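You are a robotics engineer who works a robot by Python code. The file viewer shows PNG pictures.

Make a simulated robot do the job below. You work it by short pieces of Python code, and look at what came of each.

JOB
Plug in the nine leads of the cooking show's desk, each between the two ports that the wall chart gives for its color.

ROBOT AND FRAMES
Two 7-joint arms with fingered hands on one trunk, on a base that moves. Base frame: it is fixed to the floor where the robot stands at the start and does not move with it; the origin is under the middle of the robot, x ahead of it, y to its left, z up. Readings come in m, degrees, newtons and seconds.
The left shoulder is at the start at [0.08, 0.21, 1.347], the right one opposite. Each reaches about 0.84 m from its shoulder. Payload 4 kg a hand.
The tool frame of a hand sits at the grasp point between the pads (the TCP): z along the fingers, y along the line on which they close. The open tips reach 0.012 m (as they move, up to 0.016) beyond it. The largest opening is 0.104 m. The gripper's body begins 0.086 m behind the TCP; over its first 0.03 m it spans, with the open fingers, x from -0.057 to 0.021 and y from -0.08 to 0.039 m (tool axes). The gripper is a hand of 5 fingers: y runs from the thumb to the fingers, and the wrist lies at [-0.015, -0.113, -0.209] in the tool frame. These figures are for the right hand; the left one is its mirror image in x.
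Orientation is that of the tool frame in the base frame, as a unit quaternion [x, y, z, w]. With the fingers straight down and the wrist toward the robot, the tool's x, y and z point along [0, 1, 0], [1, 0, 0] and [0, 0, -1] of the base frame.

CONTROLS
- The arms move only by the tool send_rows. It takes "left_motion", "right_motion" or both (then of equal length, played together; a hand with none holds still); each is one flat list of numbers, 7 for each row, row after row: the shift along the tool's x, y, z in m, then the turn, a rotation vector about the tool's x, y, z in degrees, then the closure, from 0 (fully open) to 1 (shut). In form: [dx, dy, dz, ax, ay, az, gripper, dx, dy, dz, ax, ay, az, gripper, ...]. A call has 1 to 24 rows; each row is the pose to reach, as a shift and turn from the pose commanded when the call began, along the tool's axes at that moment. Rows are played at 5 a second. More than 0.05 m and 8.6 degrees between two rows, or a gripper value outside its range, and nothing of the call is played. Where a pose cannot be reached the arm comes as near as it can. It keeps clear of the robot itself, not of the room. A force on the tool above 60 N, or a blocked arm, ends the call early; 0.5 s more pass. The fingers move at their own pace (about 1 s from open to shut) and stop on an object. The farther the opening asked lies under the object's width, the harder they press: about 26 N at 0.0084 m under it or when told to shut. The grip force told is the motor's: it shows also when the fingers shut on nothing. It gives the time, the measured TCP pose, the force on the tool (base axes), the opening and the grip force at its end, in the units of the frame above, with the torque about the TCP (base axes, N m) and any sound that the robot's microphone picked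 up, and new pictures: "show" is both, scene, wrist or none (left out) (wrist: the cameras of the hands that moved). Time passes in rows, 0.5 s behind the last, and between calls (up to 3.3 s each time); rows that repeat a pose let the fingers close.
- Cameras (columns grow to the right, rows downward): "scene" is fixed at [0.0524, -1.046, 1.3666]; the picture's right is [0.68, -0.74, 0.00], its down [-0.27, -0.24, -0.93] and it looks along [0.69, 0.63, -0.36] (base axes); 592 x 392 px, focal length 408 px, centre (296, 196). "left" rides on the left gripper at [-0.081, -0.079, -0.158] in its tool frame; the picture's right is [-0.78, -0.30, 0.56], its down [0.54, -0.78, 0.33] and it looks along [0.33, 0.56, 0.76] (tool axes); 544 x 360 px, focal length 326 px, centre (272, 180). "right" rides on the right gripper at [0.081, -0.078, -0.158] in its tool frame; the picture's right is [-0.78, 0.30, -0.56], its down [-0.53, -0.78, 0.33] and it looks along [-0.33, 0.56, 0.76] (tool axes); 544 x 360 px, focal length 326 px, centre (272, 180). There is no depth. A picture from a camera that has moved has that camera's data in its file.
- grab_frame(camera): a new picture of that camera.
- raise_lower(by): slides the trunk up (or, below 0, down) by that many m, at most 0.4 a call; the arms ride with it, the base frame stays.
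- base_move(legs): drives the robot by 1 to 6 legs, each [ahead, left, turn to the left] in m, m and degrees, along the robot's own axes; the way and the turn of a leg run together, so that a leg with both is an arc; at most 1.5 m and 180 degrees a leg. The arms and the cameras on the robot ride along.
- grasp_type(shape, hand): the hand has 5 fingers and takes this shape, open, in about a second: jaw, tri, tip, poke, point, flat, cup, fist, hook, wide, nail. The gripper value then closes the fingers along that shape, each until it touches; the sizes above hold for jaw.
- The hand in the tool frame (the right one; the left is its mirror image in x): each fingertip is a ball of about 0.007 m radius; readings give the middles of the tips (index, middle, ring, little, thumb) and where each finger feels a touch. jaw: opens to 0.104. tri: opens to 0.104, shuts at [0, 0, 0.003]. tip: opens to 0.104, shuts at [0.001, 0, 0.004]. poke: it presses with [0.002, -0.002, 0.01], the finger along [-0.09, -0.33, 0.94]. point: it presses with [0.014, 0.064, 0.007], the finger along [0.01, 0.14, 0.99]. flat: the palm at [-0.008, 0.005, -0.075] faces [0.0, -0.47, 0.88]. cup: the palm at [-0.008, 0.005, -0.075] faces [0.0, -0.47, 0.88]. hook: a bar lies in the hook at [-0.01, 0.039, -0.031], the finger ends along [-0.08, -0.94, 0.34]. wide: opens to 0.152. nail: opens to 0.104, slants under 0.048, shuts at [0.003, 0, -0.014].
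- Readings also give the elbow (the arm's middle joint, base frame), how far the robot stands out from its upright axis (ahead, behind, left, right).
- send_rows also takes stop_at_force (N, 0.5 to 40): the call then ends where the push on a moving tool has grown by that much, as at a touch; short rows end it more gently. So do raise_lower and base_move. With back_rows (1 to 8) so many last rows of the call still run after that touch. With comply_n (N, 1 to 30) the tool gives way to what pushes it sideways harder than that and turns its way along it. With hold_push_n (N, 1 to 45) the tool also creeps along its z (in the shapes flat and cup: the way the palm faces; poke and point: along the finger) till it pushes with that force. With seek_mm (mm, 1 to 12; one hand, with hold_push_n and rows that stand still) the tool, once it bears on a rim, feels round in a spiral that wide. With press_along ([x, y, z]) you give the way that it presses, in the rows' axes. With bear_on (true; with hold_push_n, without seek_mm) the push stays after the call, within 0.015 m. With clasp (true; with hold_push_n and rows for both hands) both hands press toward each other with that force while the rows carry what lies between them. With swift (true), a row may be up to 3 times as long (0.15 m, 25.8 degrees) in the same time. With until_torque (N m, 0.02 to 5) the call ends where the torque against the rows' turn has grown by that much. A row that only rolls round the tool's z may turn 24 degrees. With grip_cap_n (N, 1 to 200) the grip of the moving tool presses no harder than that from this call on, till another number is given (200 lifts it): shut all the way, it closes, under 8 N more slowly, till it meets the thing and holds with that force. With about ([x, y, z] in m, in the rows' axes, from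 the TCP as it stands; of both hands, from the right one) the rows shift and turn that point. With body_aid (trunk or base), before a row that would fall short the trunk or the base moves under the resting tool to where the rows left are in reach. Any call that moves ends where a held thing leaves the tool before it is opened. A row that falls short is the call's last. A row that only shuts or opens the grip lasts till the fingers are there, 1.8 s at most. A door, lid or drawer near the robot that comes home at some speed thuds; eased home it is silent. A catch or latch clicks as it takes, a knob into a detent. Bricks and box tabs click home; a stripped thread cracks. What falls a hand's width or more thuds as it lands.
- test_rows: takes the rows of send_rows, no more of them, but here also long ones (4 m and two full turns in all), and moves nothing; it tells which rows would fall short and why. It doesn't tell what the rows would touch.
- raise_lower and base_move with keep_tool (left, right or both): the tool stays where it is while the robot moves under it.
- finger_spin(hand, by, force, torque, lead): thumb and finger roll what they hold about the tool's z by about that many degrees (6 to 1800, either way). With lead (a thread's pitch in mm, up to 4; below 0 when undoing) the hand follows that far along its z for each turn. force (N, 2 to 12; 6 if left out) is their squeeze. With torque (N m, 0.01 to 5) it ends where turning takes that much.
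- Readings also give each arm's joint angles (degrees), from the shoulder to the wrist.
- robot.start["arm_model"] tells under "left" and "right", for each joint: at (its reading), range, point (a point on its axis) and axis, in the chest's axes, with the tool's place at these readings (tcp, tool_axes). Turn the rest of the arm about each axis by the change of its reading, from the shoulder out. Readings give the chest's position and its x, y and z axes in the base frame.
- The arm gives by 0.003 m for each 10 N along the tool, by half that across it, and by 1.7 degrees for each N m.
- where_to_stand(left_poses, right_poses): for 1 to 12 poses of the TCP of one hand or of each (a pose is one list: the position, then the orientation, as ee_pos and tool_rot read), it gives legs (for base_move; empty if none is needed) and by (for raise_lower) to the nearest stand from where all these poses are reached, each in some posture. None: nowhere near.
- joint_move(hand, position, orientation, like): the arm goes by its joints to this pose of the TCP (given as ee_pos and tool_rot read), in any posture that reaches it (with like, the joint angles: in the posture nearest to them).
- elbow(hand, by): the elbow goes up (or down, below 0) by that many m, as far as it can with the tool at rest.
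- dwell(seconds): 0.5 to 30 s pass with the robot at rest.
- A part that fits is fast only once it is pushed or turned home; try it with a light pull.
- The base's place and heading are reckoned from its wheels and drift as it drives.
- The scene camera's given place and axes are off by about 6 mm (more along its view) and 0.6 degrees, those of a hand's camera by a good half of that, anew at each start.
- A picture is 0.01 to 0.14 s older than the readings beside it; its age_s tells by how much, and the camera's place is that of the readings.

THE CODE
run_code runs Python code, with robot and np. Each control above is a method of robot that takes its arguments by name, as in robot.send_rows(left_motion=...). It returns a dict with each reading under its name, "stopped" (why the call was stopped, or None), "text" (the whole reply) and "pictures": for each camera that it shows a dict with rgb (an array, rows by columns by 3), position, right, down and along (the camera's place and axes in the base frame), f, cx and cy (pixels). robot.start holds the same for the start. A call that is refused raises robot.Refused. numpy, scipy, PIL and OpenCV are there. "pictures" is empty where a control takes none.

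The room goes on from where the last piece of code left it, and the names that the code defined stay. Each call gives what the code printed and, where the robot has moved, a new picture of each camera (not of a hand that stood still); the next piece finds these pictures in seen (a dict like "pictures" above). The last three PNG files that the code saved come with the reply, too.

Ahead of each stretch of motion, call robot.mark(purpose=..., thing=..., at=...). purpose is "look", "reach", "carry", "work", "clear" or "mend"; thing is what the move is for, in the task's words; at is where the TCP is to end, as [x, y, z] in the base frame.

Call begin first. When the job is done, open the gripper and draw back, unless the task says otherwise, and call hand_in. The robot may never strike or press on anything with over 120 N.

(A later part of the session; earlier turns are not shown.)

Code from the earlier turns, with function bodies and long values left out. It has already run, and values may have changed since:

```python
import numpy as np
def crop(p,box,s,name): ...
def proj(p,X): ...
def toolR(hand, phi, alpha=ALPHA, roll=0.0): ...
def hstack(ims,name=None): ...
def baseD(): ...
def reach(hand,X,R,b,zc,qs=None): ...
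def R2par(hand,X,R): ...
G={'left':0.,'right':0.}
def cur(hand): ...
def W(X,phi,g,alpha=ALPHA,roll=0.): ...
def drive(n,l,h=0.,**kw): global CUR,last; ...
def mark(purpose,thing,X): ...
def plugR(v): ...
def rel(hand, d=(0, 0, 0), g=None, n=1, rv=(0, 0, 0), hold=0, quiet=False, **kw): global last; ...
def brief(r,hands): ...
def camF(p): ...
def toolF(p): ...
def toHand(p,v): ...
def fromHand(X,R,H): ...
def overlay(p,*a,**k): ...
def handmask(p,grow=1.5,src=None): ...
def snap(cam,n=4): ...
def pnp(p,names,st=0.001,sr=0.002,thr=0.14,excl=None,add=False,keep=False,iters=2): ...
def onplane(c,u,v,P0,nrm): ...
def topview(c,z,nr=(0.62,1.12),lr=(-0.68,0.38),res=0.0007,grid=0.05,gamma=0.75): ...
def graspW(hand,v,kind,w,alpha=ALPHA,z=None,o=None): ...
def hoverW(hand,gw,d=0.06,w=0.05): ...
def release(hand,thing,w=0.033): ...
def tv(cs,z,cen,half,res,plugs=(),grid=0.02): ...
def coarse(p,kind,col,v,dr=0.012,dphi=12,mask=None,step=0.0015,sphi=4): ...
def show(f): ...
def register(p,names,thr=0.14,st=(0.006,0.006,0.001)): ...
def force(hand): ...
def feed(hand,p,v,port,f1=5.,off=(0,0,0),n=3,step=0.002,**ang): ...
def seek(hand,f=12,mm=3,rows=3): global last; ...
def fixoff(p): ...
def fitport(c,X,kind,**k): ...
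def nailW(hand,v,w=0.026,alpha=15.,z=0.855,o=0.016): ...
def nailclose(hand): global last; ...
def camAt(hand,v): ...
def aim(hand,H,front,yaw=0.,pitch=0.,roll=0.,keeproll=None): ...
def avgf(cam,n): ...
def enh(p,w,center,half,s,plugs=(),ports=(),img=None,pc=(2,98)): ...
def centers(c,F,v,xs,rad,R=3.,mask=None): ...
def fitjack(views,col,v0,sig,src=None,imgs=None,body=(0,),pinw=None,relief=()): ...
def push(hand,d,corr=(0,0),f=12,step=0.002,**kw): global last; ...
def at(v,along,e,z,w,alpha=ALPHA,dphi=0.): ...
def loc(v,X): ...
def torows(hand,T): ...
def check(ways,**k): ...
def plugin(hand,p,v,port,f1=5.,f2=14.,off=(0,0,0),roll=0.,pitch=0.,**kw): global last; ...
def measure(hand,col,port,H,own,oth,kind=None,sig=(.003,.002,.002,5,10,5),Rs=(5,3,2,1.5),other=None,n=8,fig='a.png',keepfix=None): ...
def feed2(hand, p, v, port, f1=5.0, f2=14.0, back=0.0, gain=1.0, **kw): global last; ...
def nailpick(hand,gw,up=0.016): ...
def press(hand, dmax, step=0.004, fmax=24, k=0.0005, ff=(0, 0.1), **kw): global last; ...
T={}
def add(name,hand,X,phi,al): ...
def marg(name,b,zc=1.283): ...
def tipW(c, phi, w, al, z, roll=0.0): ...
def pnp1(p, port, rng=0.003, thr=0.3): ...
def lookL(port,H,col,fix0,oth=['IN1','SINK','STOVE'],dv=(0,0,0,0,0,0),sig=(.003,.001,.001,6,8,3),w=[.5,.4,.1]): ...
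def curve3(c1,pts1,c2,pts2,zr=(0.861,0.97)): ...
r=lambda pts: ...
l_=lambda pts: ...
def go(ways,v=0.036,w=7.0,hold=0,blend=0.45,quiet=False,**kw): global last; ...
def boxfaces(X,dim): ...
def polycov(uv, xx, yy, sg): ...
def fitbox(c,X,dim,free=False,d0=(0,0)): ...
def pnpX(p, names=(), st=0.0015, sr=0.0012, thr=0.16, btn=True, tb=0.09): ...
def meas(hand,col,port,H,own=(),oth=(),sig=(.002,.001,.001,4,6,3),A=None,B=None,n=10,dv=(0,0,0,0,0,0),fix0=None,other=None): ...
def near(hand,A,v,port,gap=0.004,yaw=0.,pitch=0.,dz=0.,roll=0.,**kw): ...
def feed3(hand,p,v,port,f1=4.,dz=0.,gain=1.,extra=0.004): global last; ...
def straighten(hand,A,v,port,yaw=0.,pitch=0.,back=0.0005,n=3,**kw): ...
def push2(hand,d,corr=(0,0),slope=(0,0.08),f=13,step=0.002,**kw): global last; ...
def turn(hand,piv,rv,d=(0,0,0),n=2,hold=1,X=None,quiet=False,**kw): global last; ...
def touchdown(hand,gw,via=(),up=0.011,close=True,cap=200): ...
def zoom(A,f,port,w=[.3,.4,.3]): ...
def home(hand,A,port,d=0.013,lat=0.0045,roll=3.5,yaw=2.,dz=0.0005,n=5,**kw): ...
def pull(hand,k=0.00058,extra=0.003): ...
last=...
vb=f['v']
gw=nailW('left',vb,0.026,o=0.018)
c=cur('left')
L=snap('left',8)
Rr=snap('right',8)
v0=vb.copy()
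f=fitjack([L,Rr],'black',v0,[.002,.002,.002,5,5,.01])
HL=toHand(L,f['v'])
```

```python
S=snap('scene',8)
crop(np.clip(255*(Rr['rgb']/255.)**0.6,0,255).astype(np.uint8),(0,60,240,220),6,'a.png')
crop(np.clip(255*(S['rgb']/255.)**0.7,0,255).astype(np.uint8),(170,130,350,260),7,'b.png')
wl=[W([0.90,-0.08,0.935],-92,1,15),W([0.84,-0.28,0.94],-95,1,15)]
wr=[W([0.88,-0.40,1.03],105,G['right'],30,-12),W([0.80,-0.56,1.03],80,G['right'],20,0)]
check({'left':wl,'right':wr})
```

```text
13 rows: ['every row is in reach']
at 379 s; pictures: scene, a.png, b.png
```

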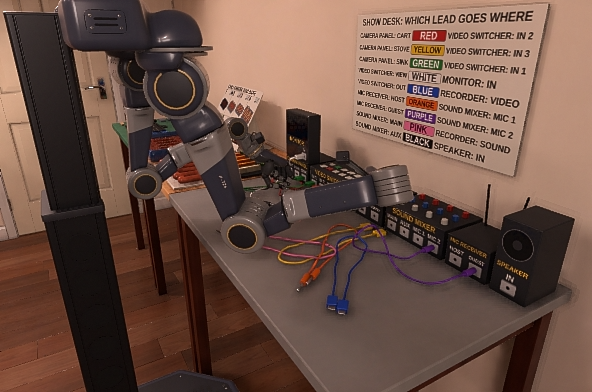

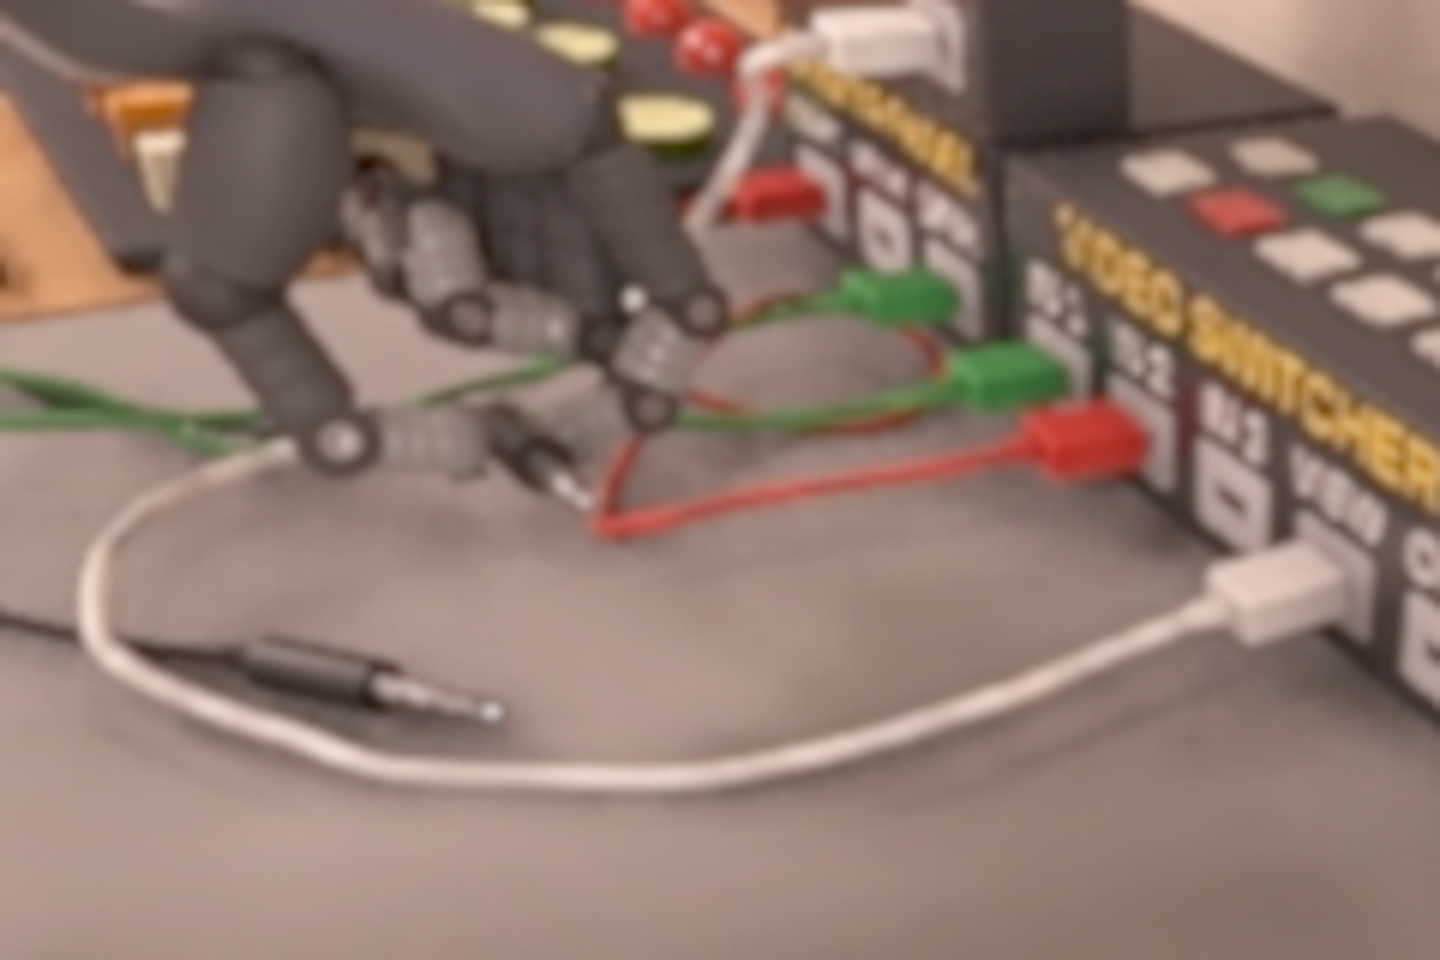

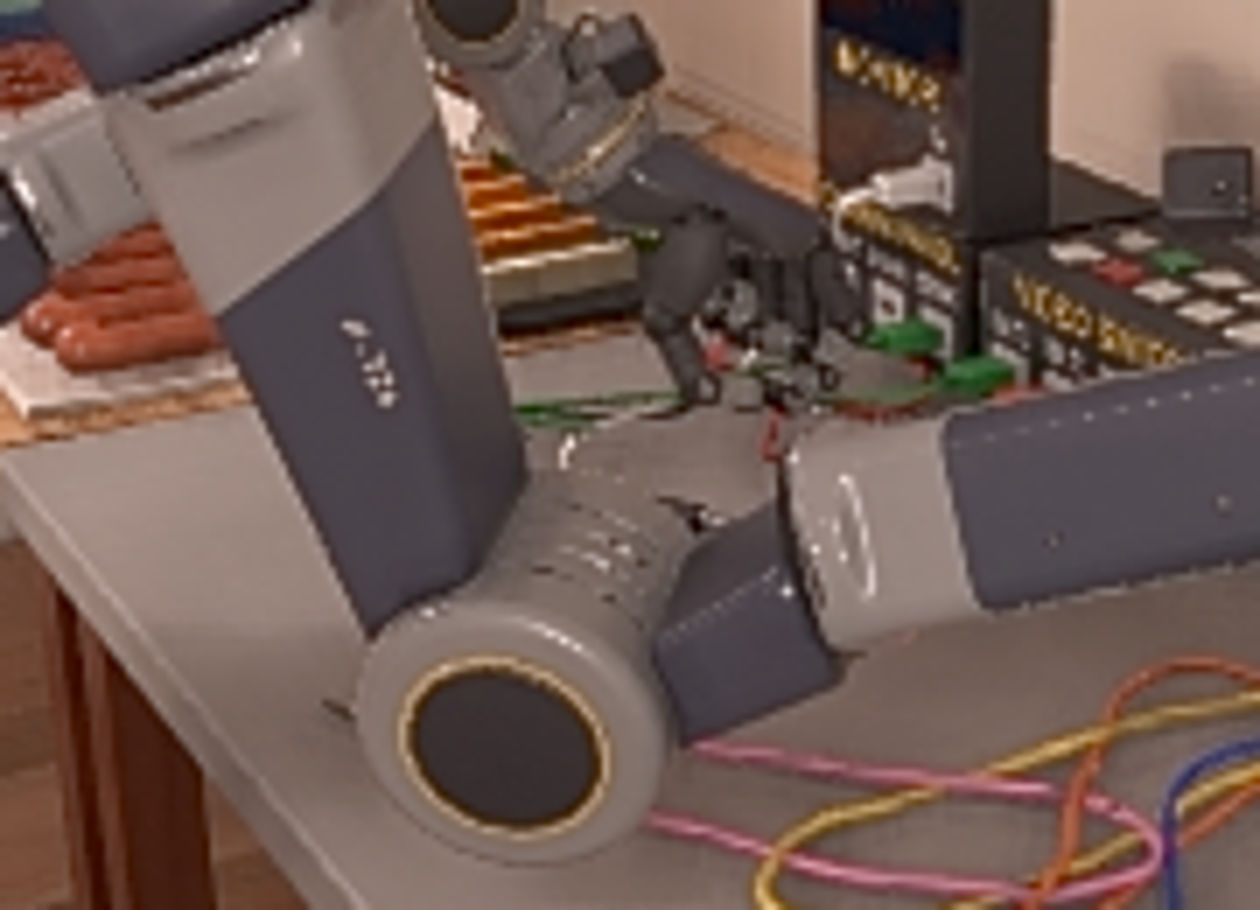

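```python
wl=[W([0.915,-0.02,0.925],-90,1,15),W([0.895,-0.10,0.93],-93,1,15)]
wr=[W([0.90,-0.43,1.02],118,G['right'],33,-20)]
if check({'left':wl,'right':wr}):
    go({'left':wl,'right':wr},v=0.02,stop_at_force=2.5,grip_cap_n=14)
    L=snap('left',8);Rr=snap('right',8);S=snap('scene',8)
    crop(np.clip(255*(Rr['rgb']/255.)**0.6,0,255).astype(np.uint8),(0,40,300,240),5,'a.png')
    crop(np.clip(255*(S['rgb']/255.)**0.7,0,255).astype(np.uint8),(170,130,350,260),7,'b.png')
```

```text
7 rows: ['every row is in reach']
left [  0.8947  -0.0974   0.9309 -92.8082  14.9833   0.1809] F [ 0.9  0.3 -0.4] M [-0.02 -0.01  0.  ] open 0.0075 grip 6.3 q [-14.  12. -27. 105.  -8. -78.  44.]
right [  0.9008  -0.4303   1.0201 118.0932  32.8367 -20.0514] F [ 0.  -0.8  0.2] M [-0.   -0.03 -0.04] open 0.0289 grip 0.1 q [  60.   38.  -11.   70.   76. -112.  -46.]
  t 386.7  {'left_touch': [[-0.0033, 0.0052, -0.0124], None, None, None, [-0.0026, -0.008, -0.0136]]}
at 387 s; pictures: scene, right, left, a.png, b.png
```

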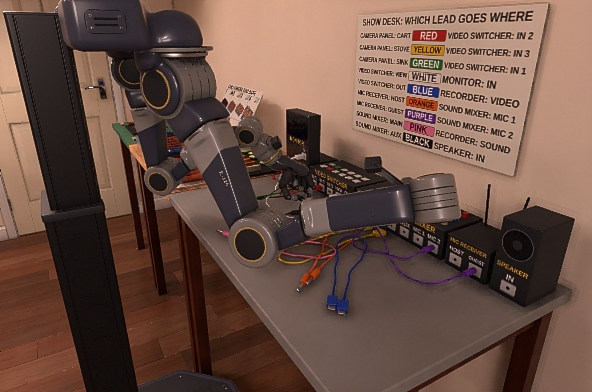

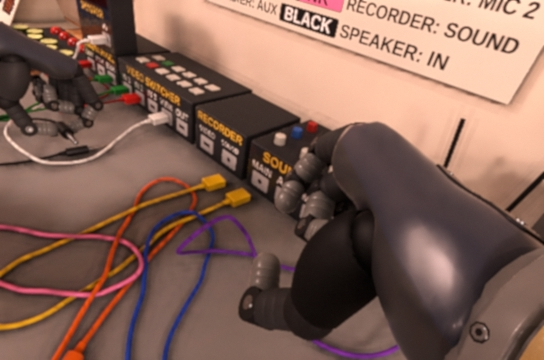

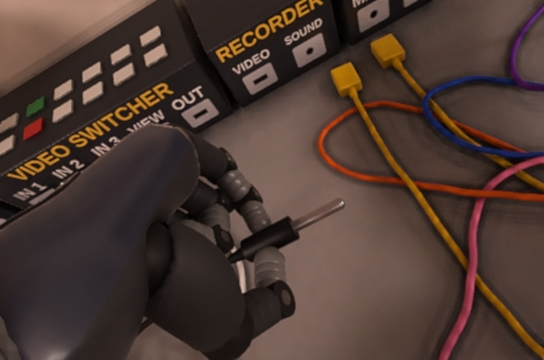

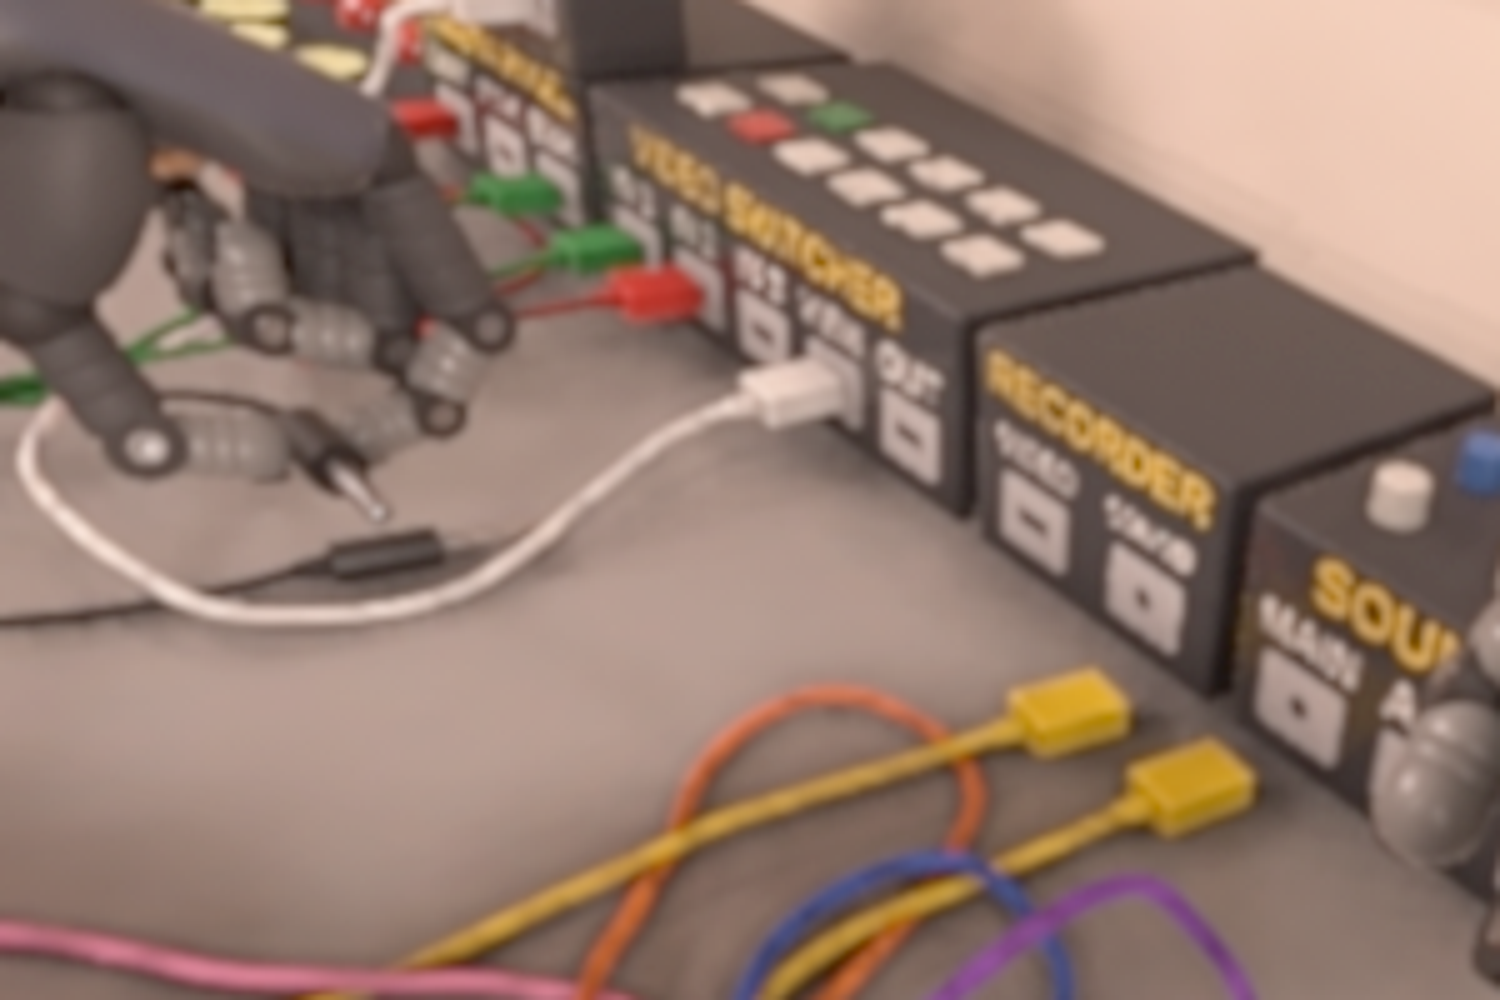

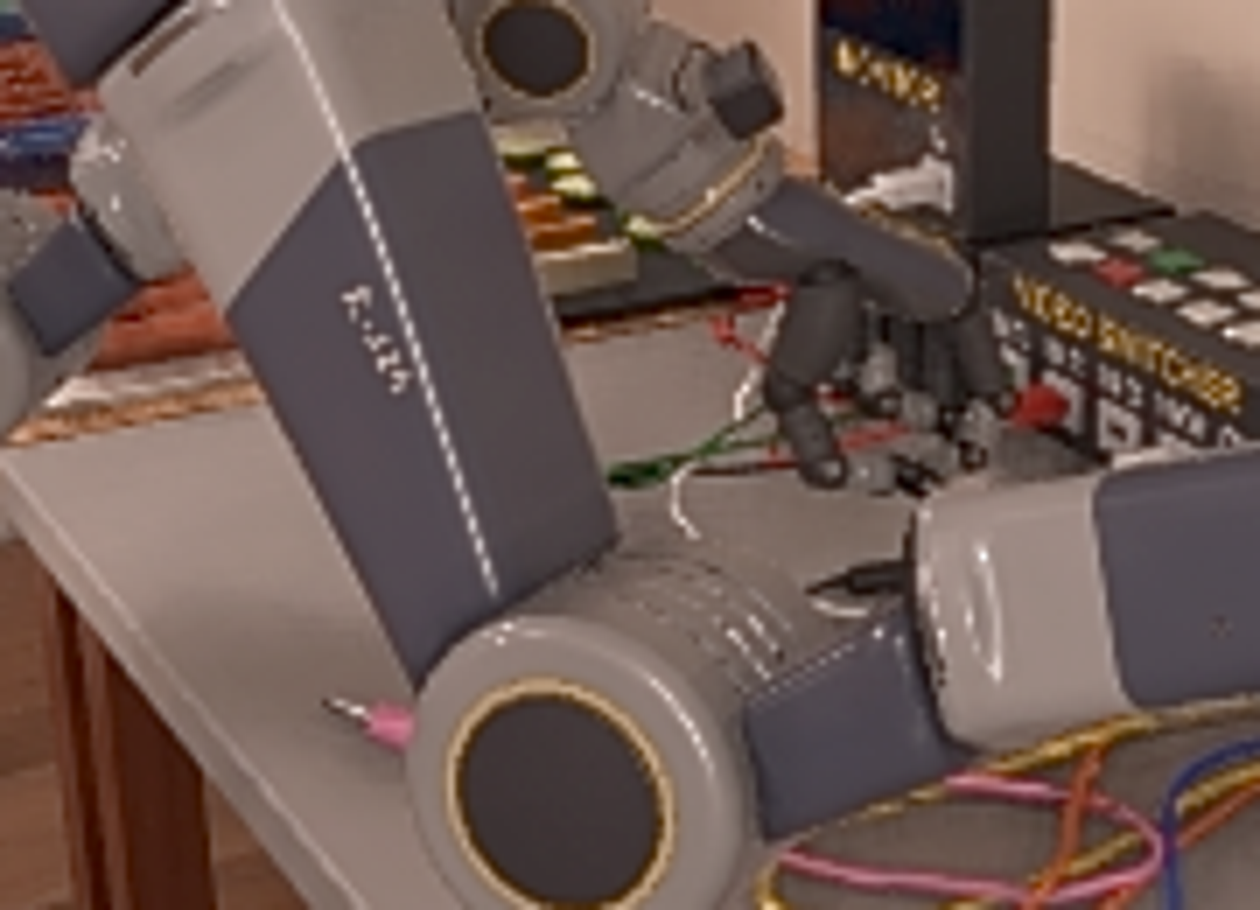

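```python
wl=[W([0.83,-0.19,0.935],-100,1,15),W([0.77,-0.27,0.935],-108,1,15)]
wr=[W([0.84,-0.53,1.04],100,G['right'],25,-10),W([0.78,-0.60,1.05],85,G['right'],20,0)]
if check({'left':wl,'right':wr}):
    go({'left':wl,'right':wr},v=0.02,stop_at_force=2.5,grip_cap_n=16)
    L=snap('left',8);Rr=snap('right',8);S=snap('scene',8)
    crop(np.clip(255*(S['rgb']/255.)**0.7,0,255).astype(np.uint8),(170,130,350,260),7,'b.png')
```

```text
8 rows: ['every row is in reach']
left [   0.7695   -0.2697    0.9337 -108.3495   15.2089   -0.0612] F [ 0.5  1.  -0.1] M [0.   0.03 0.04] open 0.0074 grip 7.1 q [-39.  25. -38.  93. -10. -82.  64.]
right [ 0.7782 -0.6004  1.0476 84.9576 20.2207  0.1744] F [ 0.1 -0.8 -0.4] M [-0.01 -0.02  0.02] open 0.0289 grip 0.1 q [  91.   47.  -24.   80.   64. -109.  -30.]
  t 395.9  {'left_touch': [[-0.0035, 0.004, -0.0126], None, None, None, [-0.0031, -0.0081, -0.0139]]}
at 396 s; pictures: scene, right, left, b.png
```

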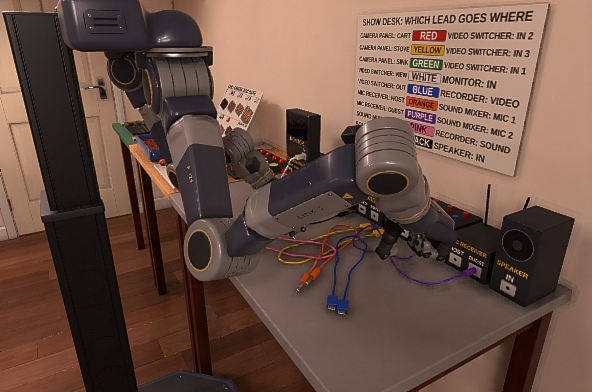

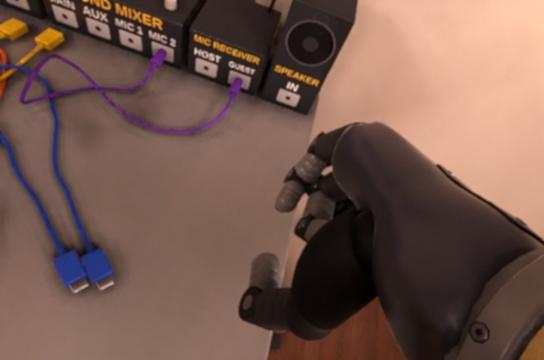

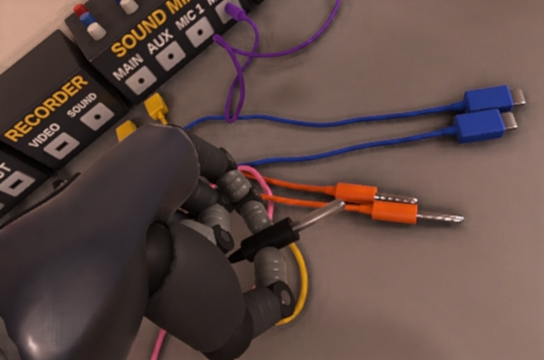

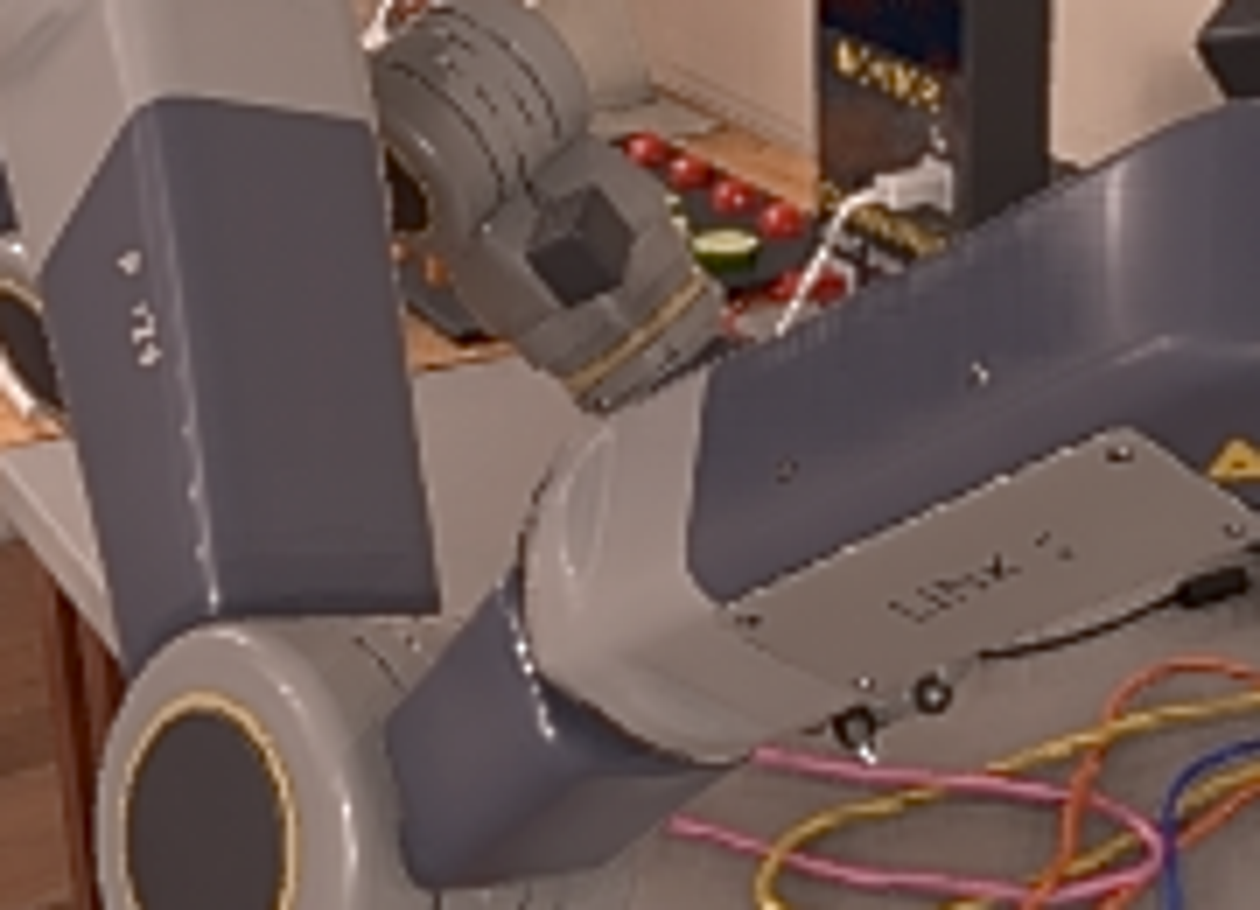

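```python
b=baseD()
for X in ([0.92,-0.45,1.06],[0.95,-0.42,1.10],[0.9,-0.5,1.1]):
  for phi in (130,145,160):
    for al,ro in ((20,0),(20,-15),(35,-15)):
        R=toolR('right',phi,al,ro);q,e,m,el=reach('right',X,R,b,1.283)
        c=camAt('right',W(X,phi,0.7,al,ro))
        print(X,phi,al,ro,'m',int(m) if e<5e-4 else 'no',np.round(el,2),np.round(c['position'],2),[np.round(proj(c,np.array(P))).tolist() for P in ([0.9,0.0,0.87],[1.0,-0.13,0.87],[1.05,0.15,0.88],[0.78,0,0.87])])
```

```text
[0.92, -0.45, 1.06] 130 20 0 m 18 [ 0.61 -0.52  1.16] [ 0.84 -0.49  1.25] [[72.0, 32.0], [172.0, 79.0], [134.0, -37.0], [-27.0, 44.0]]
[0.92, -0.45, 1.06] 130 20 -15 m 17 [ 0.6  -0.5   1.11] [ 0.81 -0.52  1.22] [[58.0, 87.0], [154.0, 131.0], [123.0, 37.0], [-45.0, 92.0]]
[0.92, -0.45, 1.06] 130 35 -15 m 10 [ 0.63 -0.51  1.14] [ 0.84 -0.55  1.22] [[113.0, 139.0], [195.0, 163.0], [165.0, 86.0], [35.0, 157.0]]
[0.92, -0.45, 1.06] 145 20 0 m 14 [ 0.64 -0.53  1.2 ] [ 0.86 -0.51  1.25] [[151.0, 27.0], [228.0, 83.0], [221.0, -24.0], [68.0, 23.0]]
[0.92, -0.45, 1.06] 145 20 -15 m 12 [ 0.63 -0.52  1.16] [ 0.83 -0.54  1.22] [[136.0, 87.0], [208.0, 137.0], [202.0, 52.0], [56.0, 80.0]]
[0.92, -0.45, 1.06] 145 35 -15 m 0 [ 0.68 -0.5   1.18] [ 0.87 -0.57  1.22] [[178.0, 127.0], [245.0, 160.0], [235.0, 85.0], [111.0, 133.0]]
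[0.92, -0.45, 1.06] 160 20 0 m 8 [ 0.67 -0.52  1.22] [ 0.87 -0.52  1.25] [[222.0, 33.0], [279.0, 96.0], [297.0, -2.0], [151.0, 18.0]]
[0.92, -0.45, 1.06] 160 20 -15 m 3 [ 0.67 -0.52  1.19] [ 0.86 -0.56  1.22] [[202.0, 96.0], [257.0, 149.0], [269.0, 73.0], [136.0, 81.0]]
[0.92, -0.45, 1.06] 160 35 -15 m no [ 0.76 -0.46  1.21] [ 0.9  -0.58  1.22] [[238.0, 124.0], [294.0, 165.0], [302.0, 91.0], [178.0, 122.0]]
[0.95, -0.42, 1.1] 130 20 0 m 19 [ 0.64 -0.52  1.18] [ 0.87 -0.46  1.29] [[63.0, 70.0], [161.0, 116.0], [126.0, -5.0], [-34.0, 87.0]]
[0.95, -0.42, 1.1] 130 20 -15 m 20 [ 0.62 -0.5   1.13] [ 0.84 -0.49  1.26] [[44.0, 122.0], [141.0, 166.0], [113.0, 63.0], [-63.0, 132.0]]
[0.95, -0.42, 1.1] 130 35 -15 m 12 [ 0.65 -0.51  1.15] [ 0.87 -0.52  1.26] [[105.0, 171.0], [187.0, 197.0], [159.0, 111.0], [25.0, 192.0]]
[0.95, -0.42, 1.1] 145 20 0 m 14 [ 0.67 -0.52  1.21] [ 0.89 -0.48  1.29] [[136.0, 58.0], [210.0, 115.0], [207.0, 3.0], [53.0, 58.0]]
[0.95, -0.42, 1.1] 145 20 -15 m 13 [ 0.65 -0.52  1.17] [ 0.86 -0.51  1.26] [[119.0, 115.0], [190.0, 166.0], [188.0, 74.0], [35.0, 111.0]]
[0.95, -0.42, 1.1] 145 35 -15 m 2 [ 0.7  -0.5   1.19] [ 0.9  -0.54  1.26] [[166.0, 155.0], [232.0, 191.0], [226.0, 107.0], [98.0, 162.0]]
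[0.95, -0.42, 1.1] 160 20 0 m 7 [ 0.7  -0.51  1.24] [ 0.9  -0.49  1.29] [[202.0, 59.0], [256.0, 123.0], [279.0, 21.0], [131.0, 46.0]]
[0.95, -0.42, 1.1] 160 20 -15 m 4 [ 0.69 -0.51  1.21] [ 0.89 -0.53  1.26] [[182.0, 119.0], [235.0, 175.0], [253.0, 91.0], [114.0, 105.0]]
[0.95, -0.42, 1.1] 160 35 -15 m no [ 0.78 -0.44  1.23] [ 0.93 -0.55  1.26] [[223.0, 148.0], [276.0, 193.0], [289.0, 111.0], [162.0, 146.0]]
[0.9, -0.5, 1.1] 130 20 0 m 15 [ 0.6  -0.54  1.2 ] [ 0.82 -0.54  1.29] [[81.0, 32.0], [170.0, 74.0], [137.0, -31.0], [-5.0, 43.0]]
[0.9, -0.5, 1.1] 130 20 -15 m 13 [ 0.59 -0.53  1.16] [ 0.79 -0.57  1.26] [[66.0, 90.0], [152.0, 129.0], [124.0, 43.0], [-23.0, 95.0]]
[0.9, -0.5, 1.1] 130 35 -15 m 4 [ 0.63 -0.53  1.18] [ 0.82 -0.6   1.26] [[122.0, 141.0], [196.0, 163.0], [168.0, 92.0], [53.0, 157.0]]
[0.9, -0.5, 1.1] 145 20 0 m 9 [ 0.63 -0.54  1.23] [ 0.84 -0.56  1.29] [[160.0, 28.0], [229.0, 79.0], [222.0, -18.0], [87.0, 25.0]]
[0.9, -0.5, 1.1] 145 20 -15 m 6 [ 0.62 -0.54  1.2 ] [ 0.81 -0.59  1.26] [[144.0, 91.0], [208.0, 136.0], [202.0, 58.0], [73.0, 85.0]]
[0.9, -0.5, 1.1] 145 35 -15 m no [ 0.69 -0.51  1.22] [ 0.85 -0.62  1.26] [[187.0, 130.0], [248.0, 160.0], [238.0, 91.0], [127.0, 136.0]]
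[0.9, -0.5, 1.1] 160 20 0 m 2 [ 0.66 -0.53  1.26] [ 0.85 -0.57  1.29] [[230.0, 37.0], [282.0, 93.0], [298.0, 4.0], [167.0, 24.0]]
[0.9, -0.5, 1.1] 160 20 -15 m no [ 0.67 -0.53  1.23] [ 0.84 -0.61  1.26] [[209.0, 101.0], [259.0, 150.0], [270.0, 79.0], [150.0, 88.0]]
[0.9, -0.5, 1.1] 160 35 -15 m no [ 0.76 -0.46  1.32] [ 0.88 -0.63  1.26] [[247.0, 129.0], [299.0, 166.0], [305.0, 97.0], [192.0, 126.0]]
at 396 s; pictures: none, as the robot has not moved
```

```python
wr=[W([0.93,-0.44,1.07],140,G['right'],22,-15)]
mark('look','black lead hooked on the green lead',wr[0])
if check({'right':wr}):
    go({'right':wr})
    Rr=snap('right',10);S=snap('scene',8)
    crop(np.clip(255*(Rr['rgb']/255.)**0.6,0,255).astype(np.uint8),(0,20,320,240),5,'a.png')
    crop(np.clip(255*(S['rgb']/255.)**0.7,0,255).astype(np.uint8),(190,130,400,280),6,'b.png')
```

```text
11 rows: ['every row is in reach']
right [  0.9302  -0.4427   1.0729 140.3003  21.9571 -15.1849] F [ 0.5  1.  -0.5] M [ 0.02 -0.02  0.  ] open 0.0289 grip 0.1 q [  66.   62.  -44.   58.   98. -107.  -56.]
  t 398.5  {'left_touch': [[-0.0027, 0.005, -0.0123], None, None, None, [-0.0023, -0.009, -0.0146]]}
at 399 s; pictures: scene, right, a.png, b.png
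```

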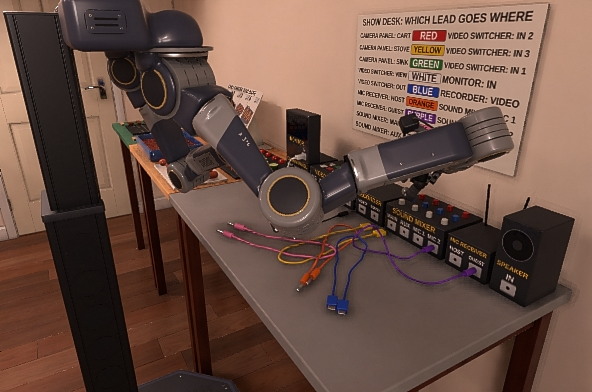

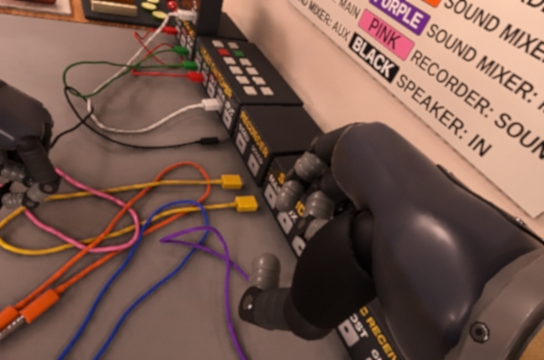

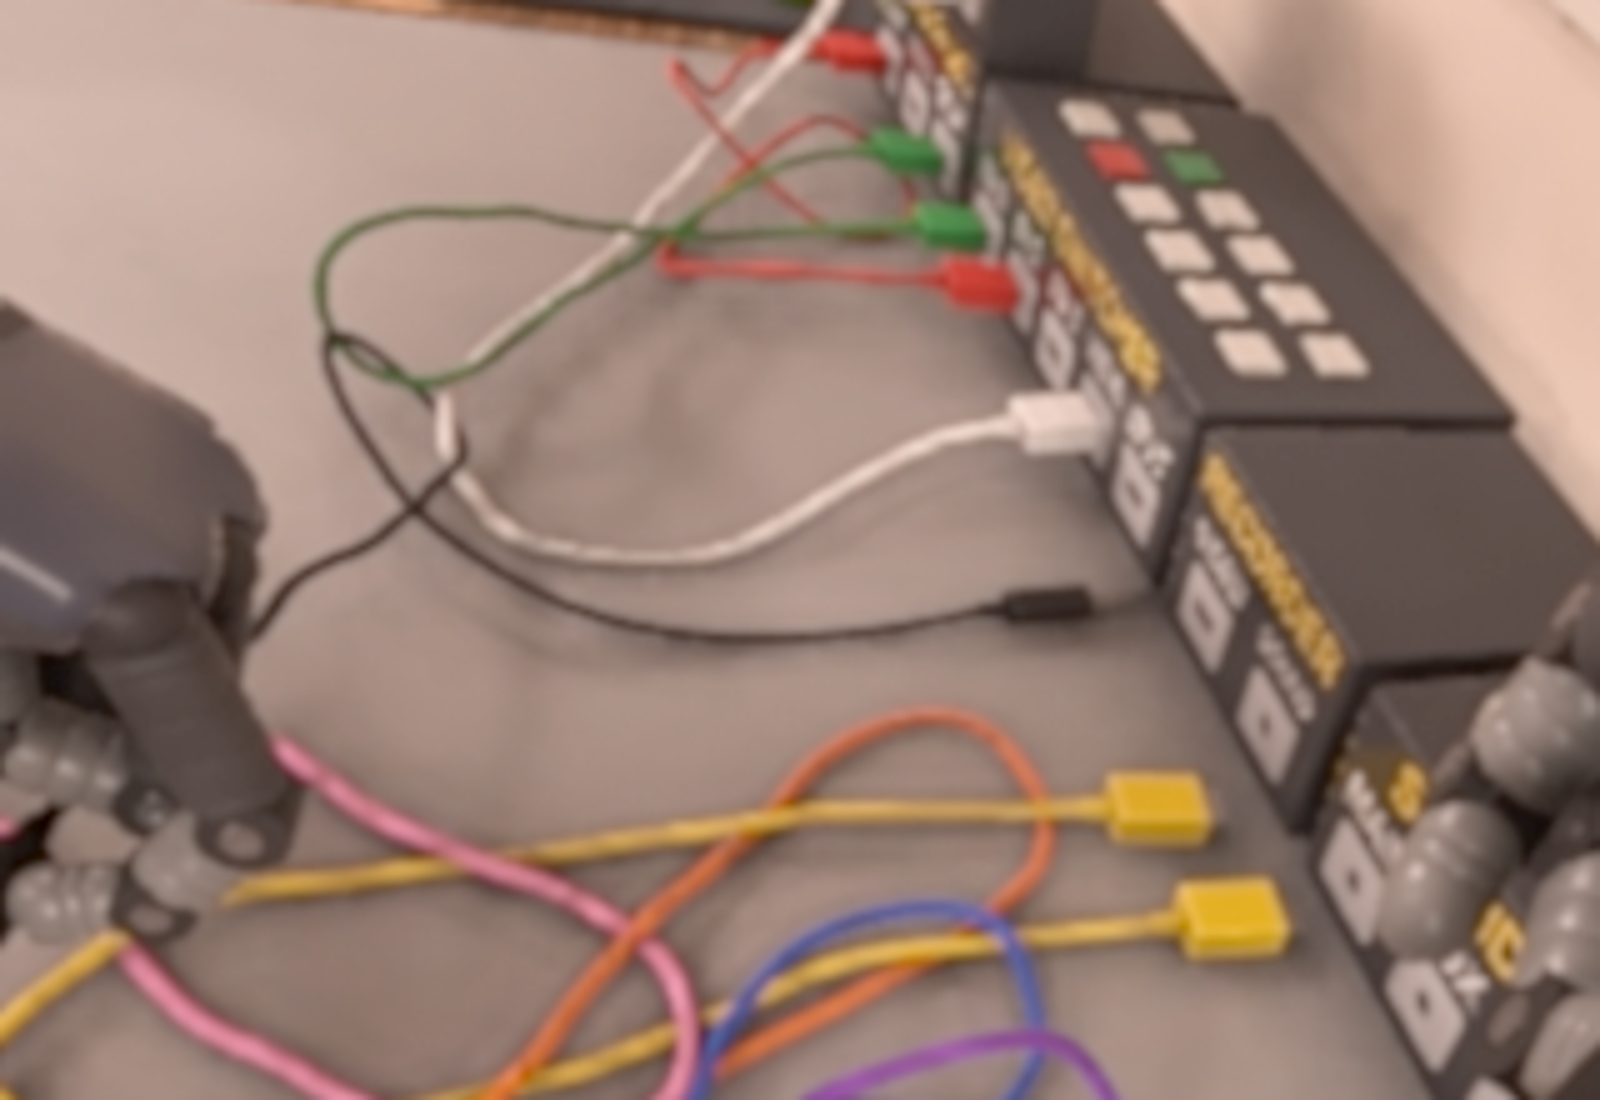

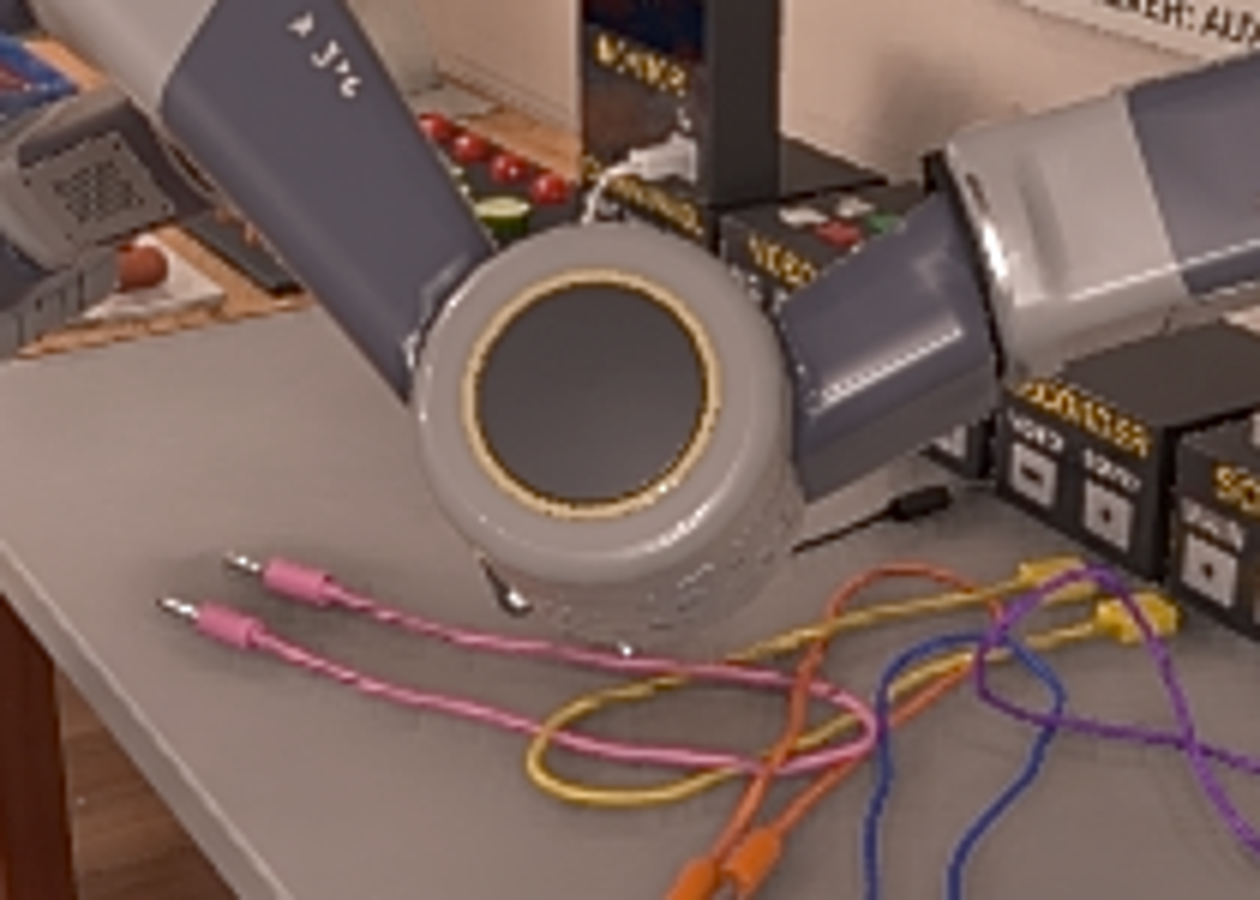

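```python
print(last['left_grip_force'],last['left_opening'])
mark('carry','black lead, drawn free of the green and white leads',[0.93,-0.60,1.03])
for X,ph in (([0.90,-0.31,1.01],-85),([0.93,-0.32,1.02],-80),([0.95,-0.32,1.02],-80)):
    q,e,m,el=reach('left',X,toolR('left',ph,15),baseD(),1.283);print(X,ph,round(e,4),int(m),np.round(el,2))
for b in ((0.45,-0.36,-8),(0.45,-0.36,-15),(0.45,-0.36,-20),(0.45,-0.33,-15)):
    print(b,{k:marg(k,b)[0] for k in ['AUX_L','SPK_R','STOVE_L','IN3_L','OUT_L','VIDEO_L','yelL','bluL','orgL','MIC1_L','HOST_R','MIC1_R']})
```

```text
7.7 0.0074
[0.9, -0.31, 1.01] -85 0.0 29 [ 0.65 -0.02  1.07]
[0.93, -0.32, 1.02] -80 0.0 31 [ 0.66 -0.04  1.09]
[0.95, -0.32, 1.02] -80 0.0 33 [ 0.68 -0.04  1.1 ]
(0.45, -0.36, -8) {'AUX_L': 28, 'SPK_R': 35, 'STOVE_L': 46, 'IN3_L': 55, 'OUT_L': 46, 'VIDEO_L': 41, 'yelL': 34, 'bluL': 47, 'orgL': 37, 'MIC1_L': 17, 'HOST_R': 15, 'MIC1_R': -144}
(0.45, -0.36, -15) {'AUX_L': 28, 'SPK_R': 22, 'STOVE_L': 49, 'IN3_L': 55, 'OUT_L': 46, 'VIDEO_L': 40, 'yelL': 32, 'bluL': 43, 'orgL': 33, 'MIC1_L': 26, 'HOST_R': -161, 'MIC1_R': -230}
(0.45, -0.36, -20) {'AUX_L': 28, 'SPK_R': 6, 'STOVE_L': 51, 'IN3_L': 55, 'OUT_L': 46, 'VIDEO_L': 39, 'yelL': 31, 'bluL': 40, 'orgL': 31, 'MIC1_L': 26, 'HOST_R': -97, 'MIC1_R': -356}
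(0.45, -0.33, -15) {'AUX_L': 27, 'SPK_R': 25, 'STOVE_L': 56, 'IN3_L': 52, 'OUT_L': 43, 'VIDEO_L': 38, 'yelL': 31, 'bluL': 46, 'orgL': 34, 'MIC1_L': 24, 'HOST_R': -30, 'MIC1_R': -280}
at 399 s; pictures: none, as the robot has not moved
```

```python
wl=[W([0.86,-0.28,0.99],-95,1,15),W([0.93,-0.33,1.01],-85,1,15)]
wr=[W([0.90,-0.53,1.11],132,G['right'],20,-14)]
if check({'left':wl,'right':wr}):
    go({'left':wl,'right':wr},v=0.02,stop_at_force=2.5,grip_cap_n=16)
    Rr=snap('right',10);L=snap('left',6)
    crop(np.clip(255*(Rr['rgb']/255.)**0.6,0,255).astype(np.uint8),(0,20,320,240),5,'a.png')
```

```text
8 rows: ['every row is in reach']
left [  0.9302  -0.3301   1.0098 -85.2573  14.9762  -0.0719] F [ 0.3  0.2 -0.4] M [-0.01 -0.    0.01] open 0.0074 grip 6.8 q [-46.  56. -28.  57.  -8. -85.  77.]
right [  0.9017  -0.5273   1.11   132.0542  19.8515 -13.6661] F [-0.8  0.2 -0.7] M [ 0.03  0.02 -0.03] open 0.0289 grip 0.0 q [  74.   70.  -45.   52.  101. -108.  -57.]
  t 406.9  {'left_touch': [[-0.0034, 0.0061, -0.013], None, None, None, [-0.0035, -0.0085, -0.0144]]}
at 408 s; pictures: scene, right, left, a.png
```

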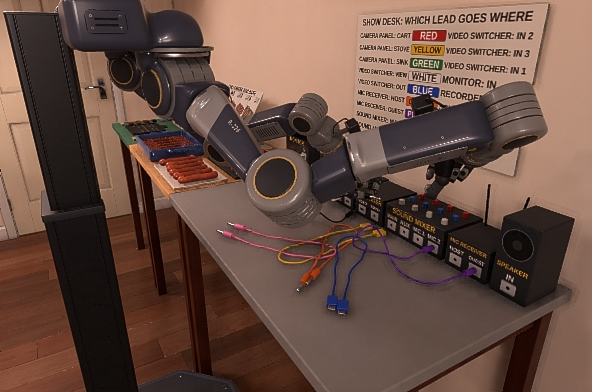

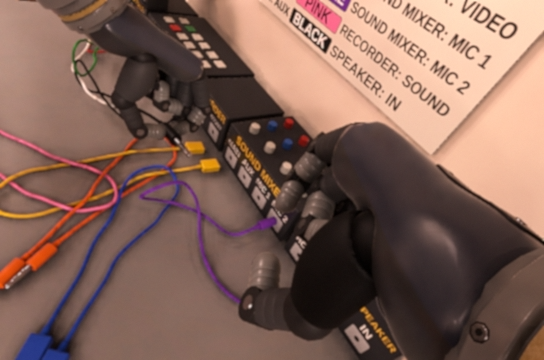

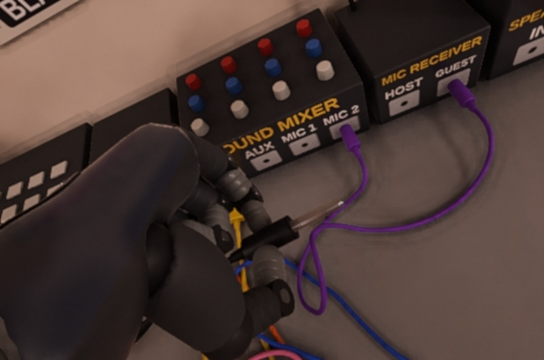

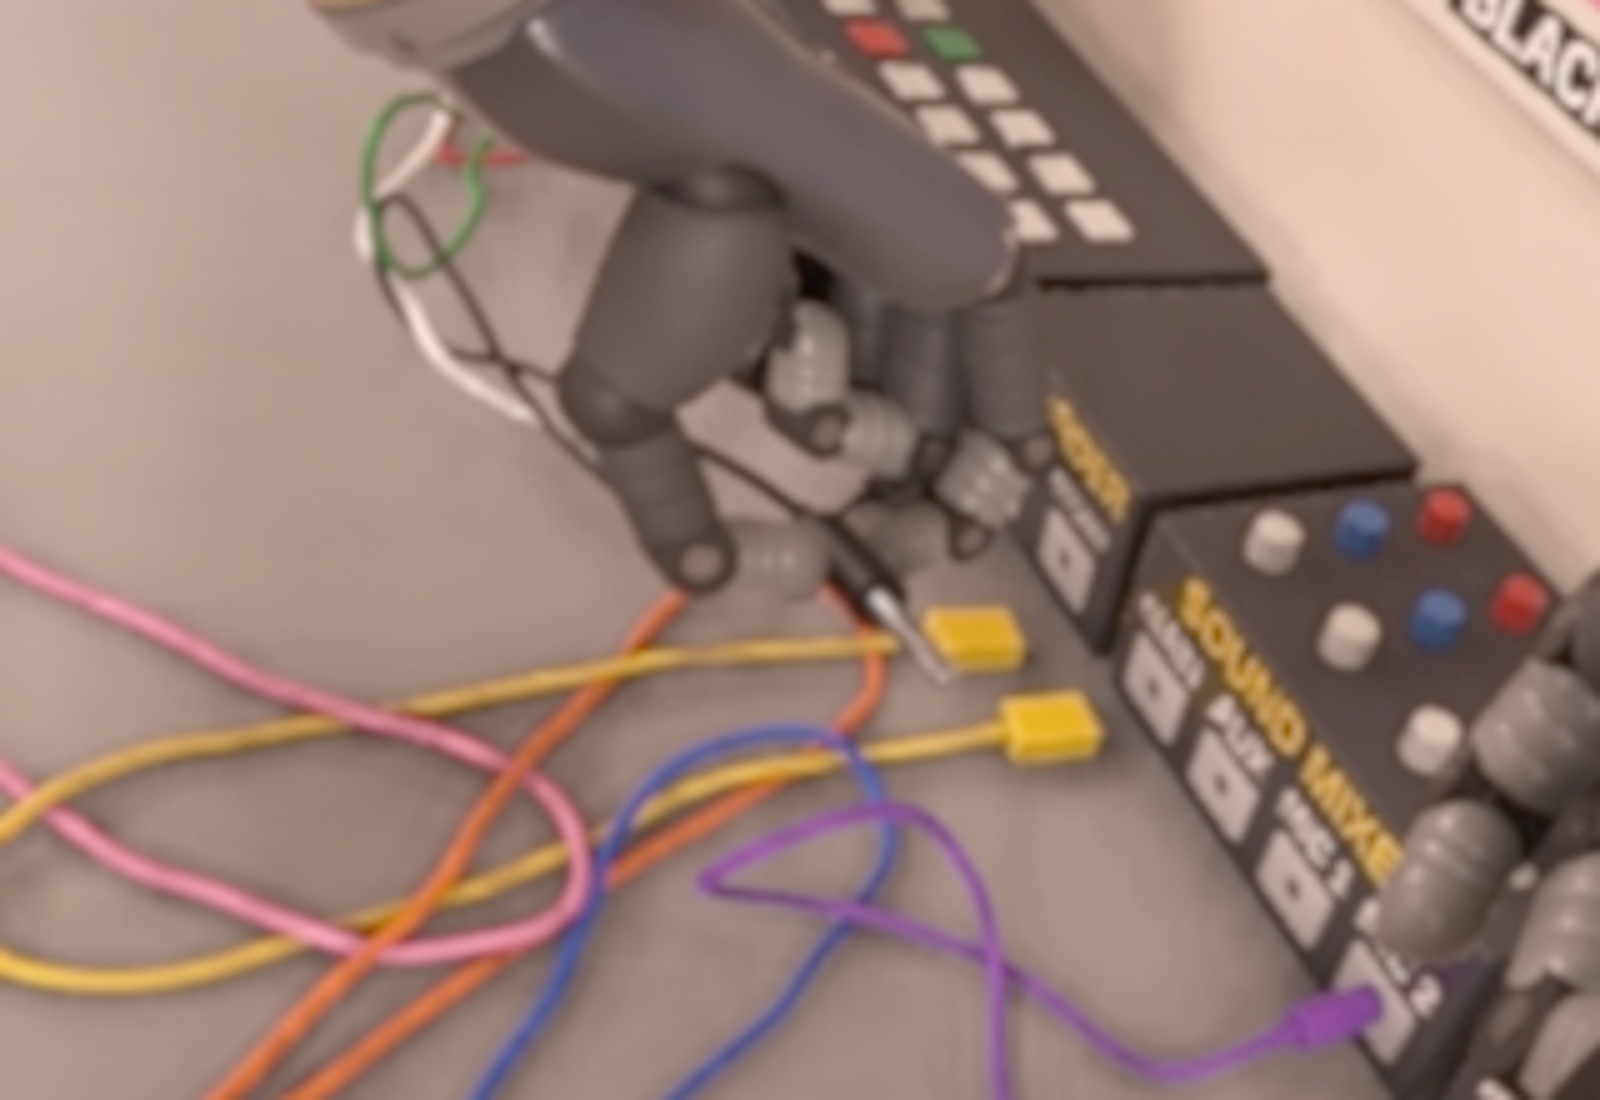

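```python
print(np.round(camF(S)['position'],3))
drive(0.455,-0.25,-4.,stop_at_force=2.5)
brief(last,['left','right'])
Rr=snap('right',10);L=snap('left',6);S=snap('scene',6)
crop(np.clip(255*(Rr['rgb']/255.)**0.6,0,255).astype(np.uint8),(0,0,280,200),5,'a.png')
crop(np.clip(255*(S['rgb']/255.)**0.7,0,255).astype(np.uint8),(190,130,400,280),6,'b.png')
```

```text
[ 0.354 -1.     1.365]
base [ 0.4645 -0.1482 -2.1119] stopped in leg 1: the force on the tool changed by as much as was asked; the commanded pose now lies on the row's line, as far along as the tool got
left [  0.9164  -0.4444   1.01   -87.215   14.8273   0.0025] F [-0.1  1.6 -1. ] M [ 0.02 -0.03 -0.05] open 0.0066 grip 11.8 q [-46.  56. -28.  57.  -8. -85.  77.]
right [  0.8809  -0.6412   1.1089 129.8324  20.0435 -13.6008] F [-1.2  0.8  0.1] M [0.01 0.01 0.  ] open 0.0289 grip 0.1 q [  74.   70.  -45.   52.  101. -108.  -57.]
  t 411.7 stopped in leg 1: the force on the tool changed by as much as was asked; the commanded pose now lies on the row's line, as far along as the tool got {'left_touch': [[-0.0036, 0.0051, -0.0131], None, None, None, [-0.0019, -0.0083, -0.0141]]}
at 413 s; pictures: scene, right, left, a.png, b.png
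```

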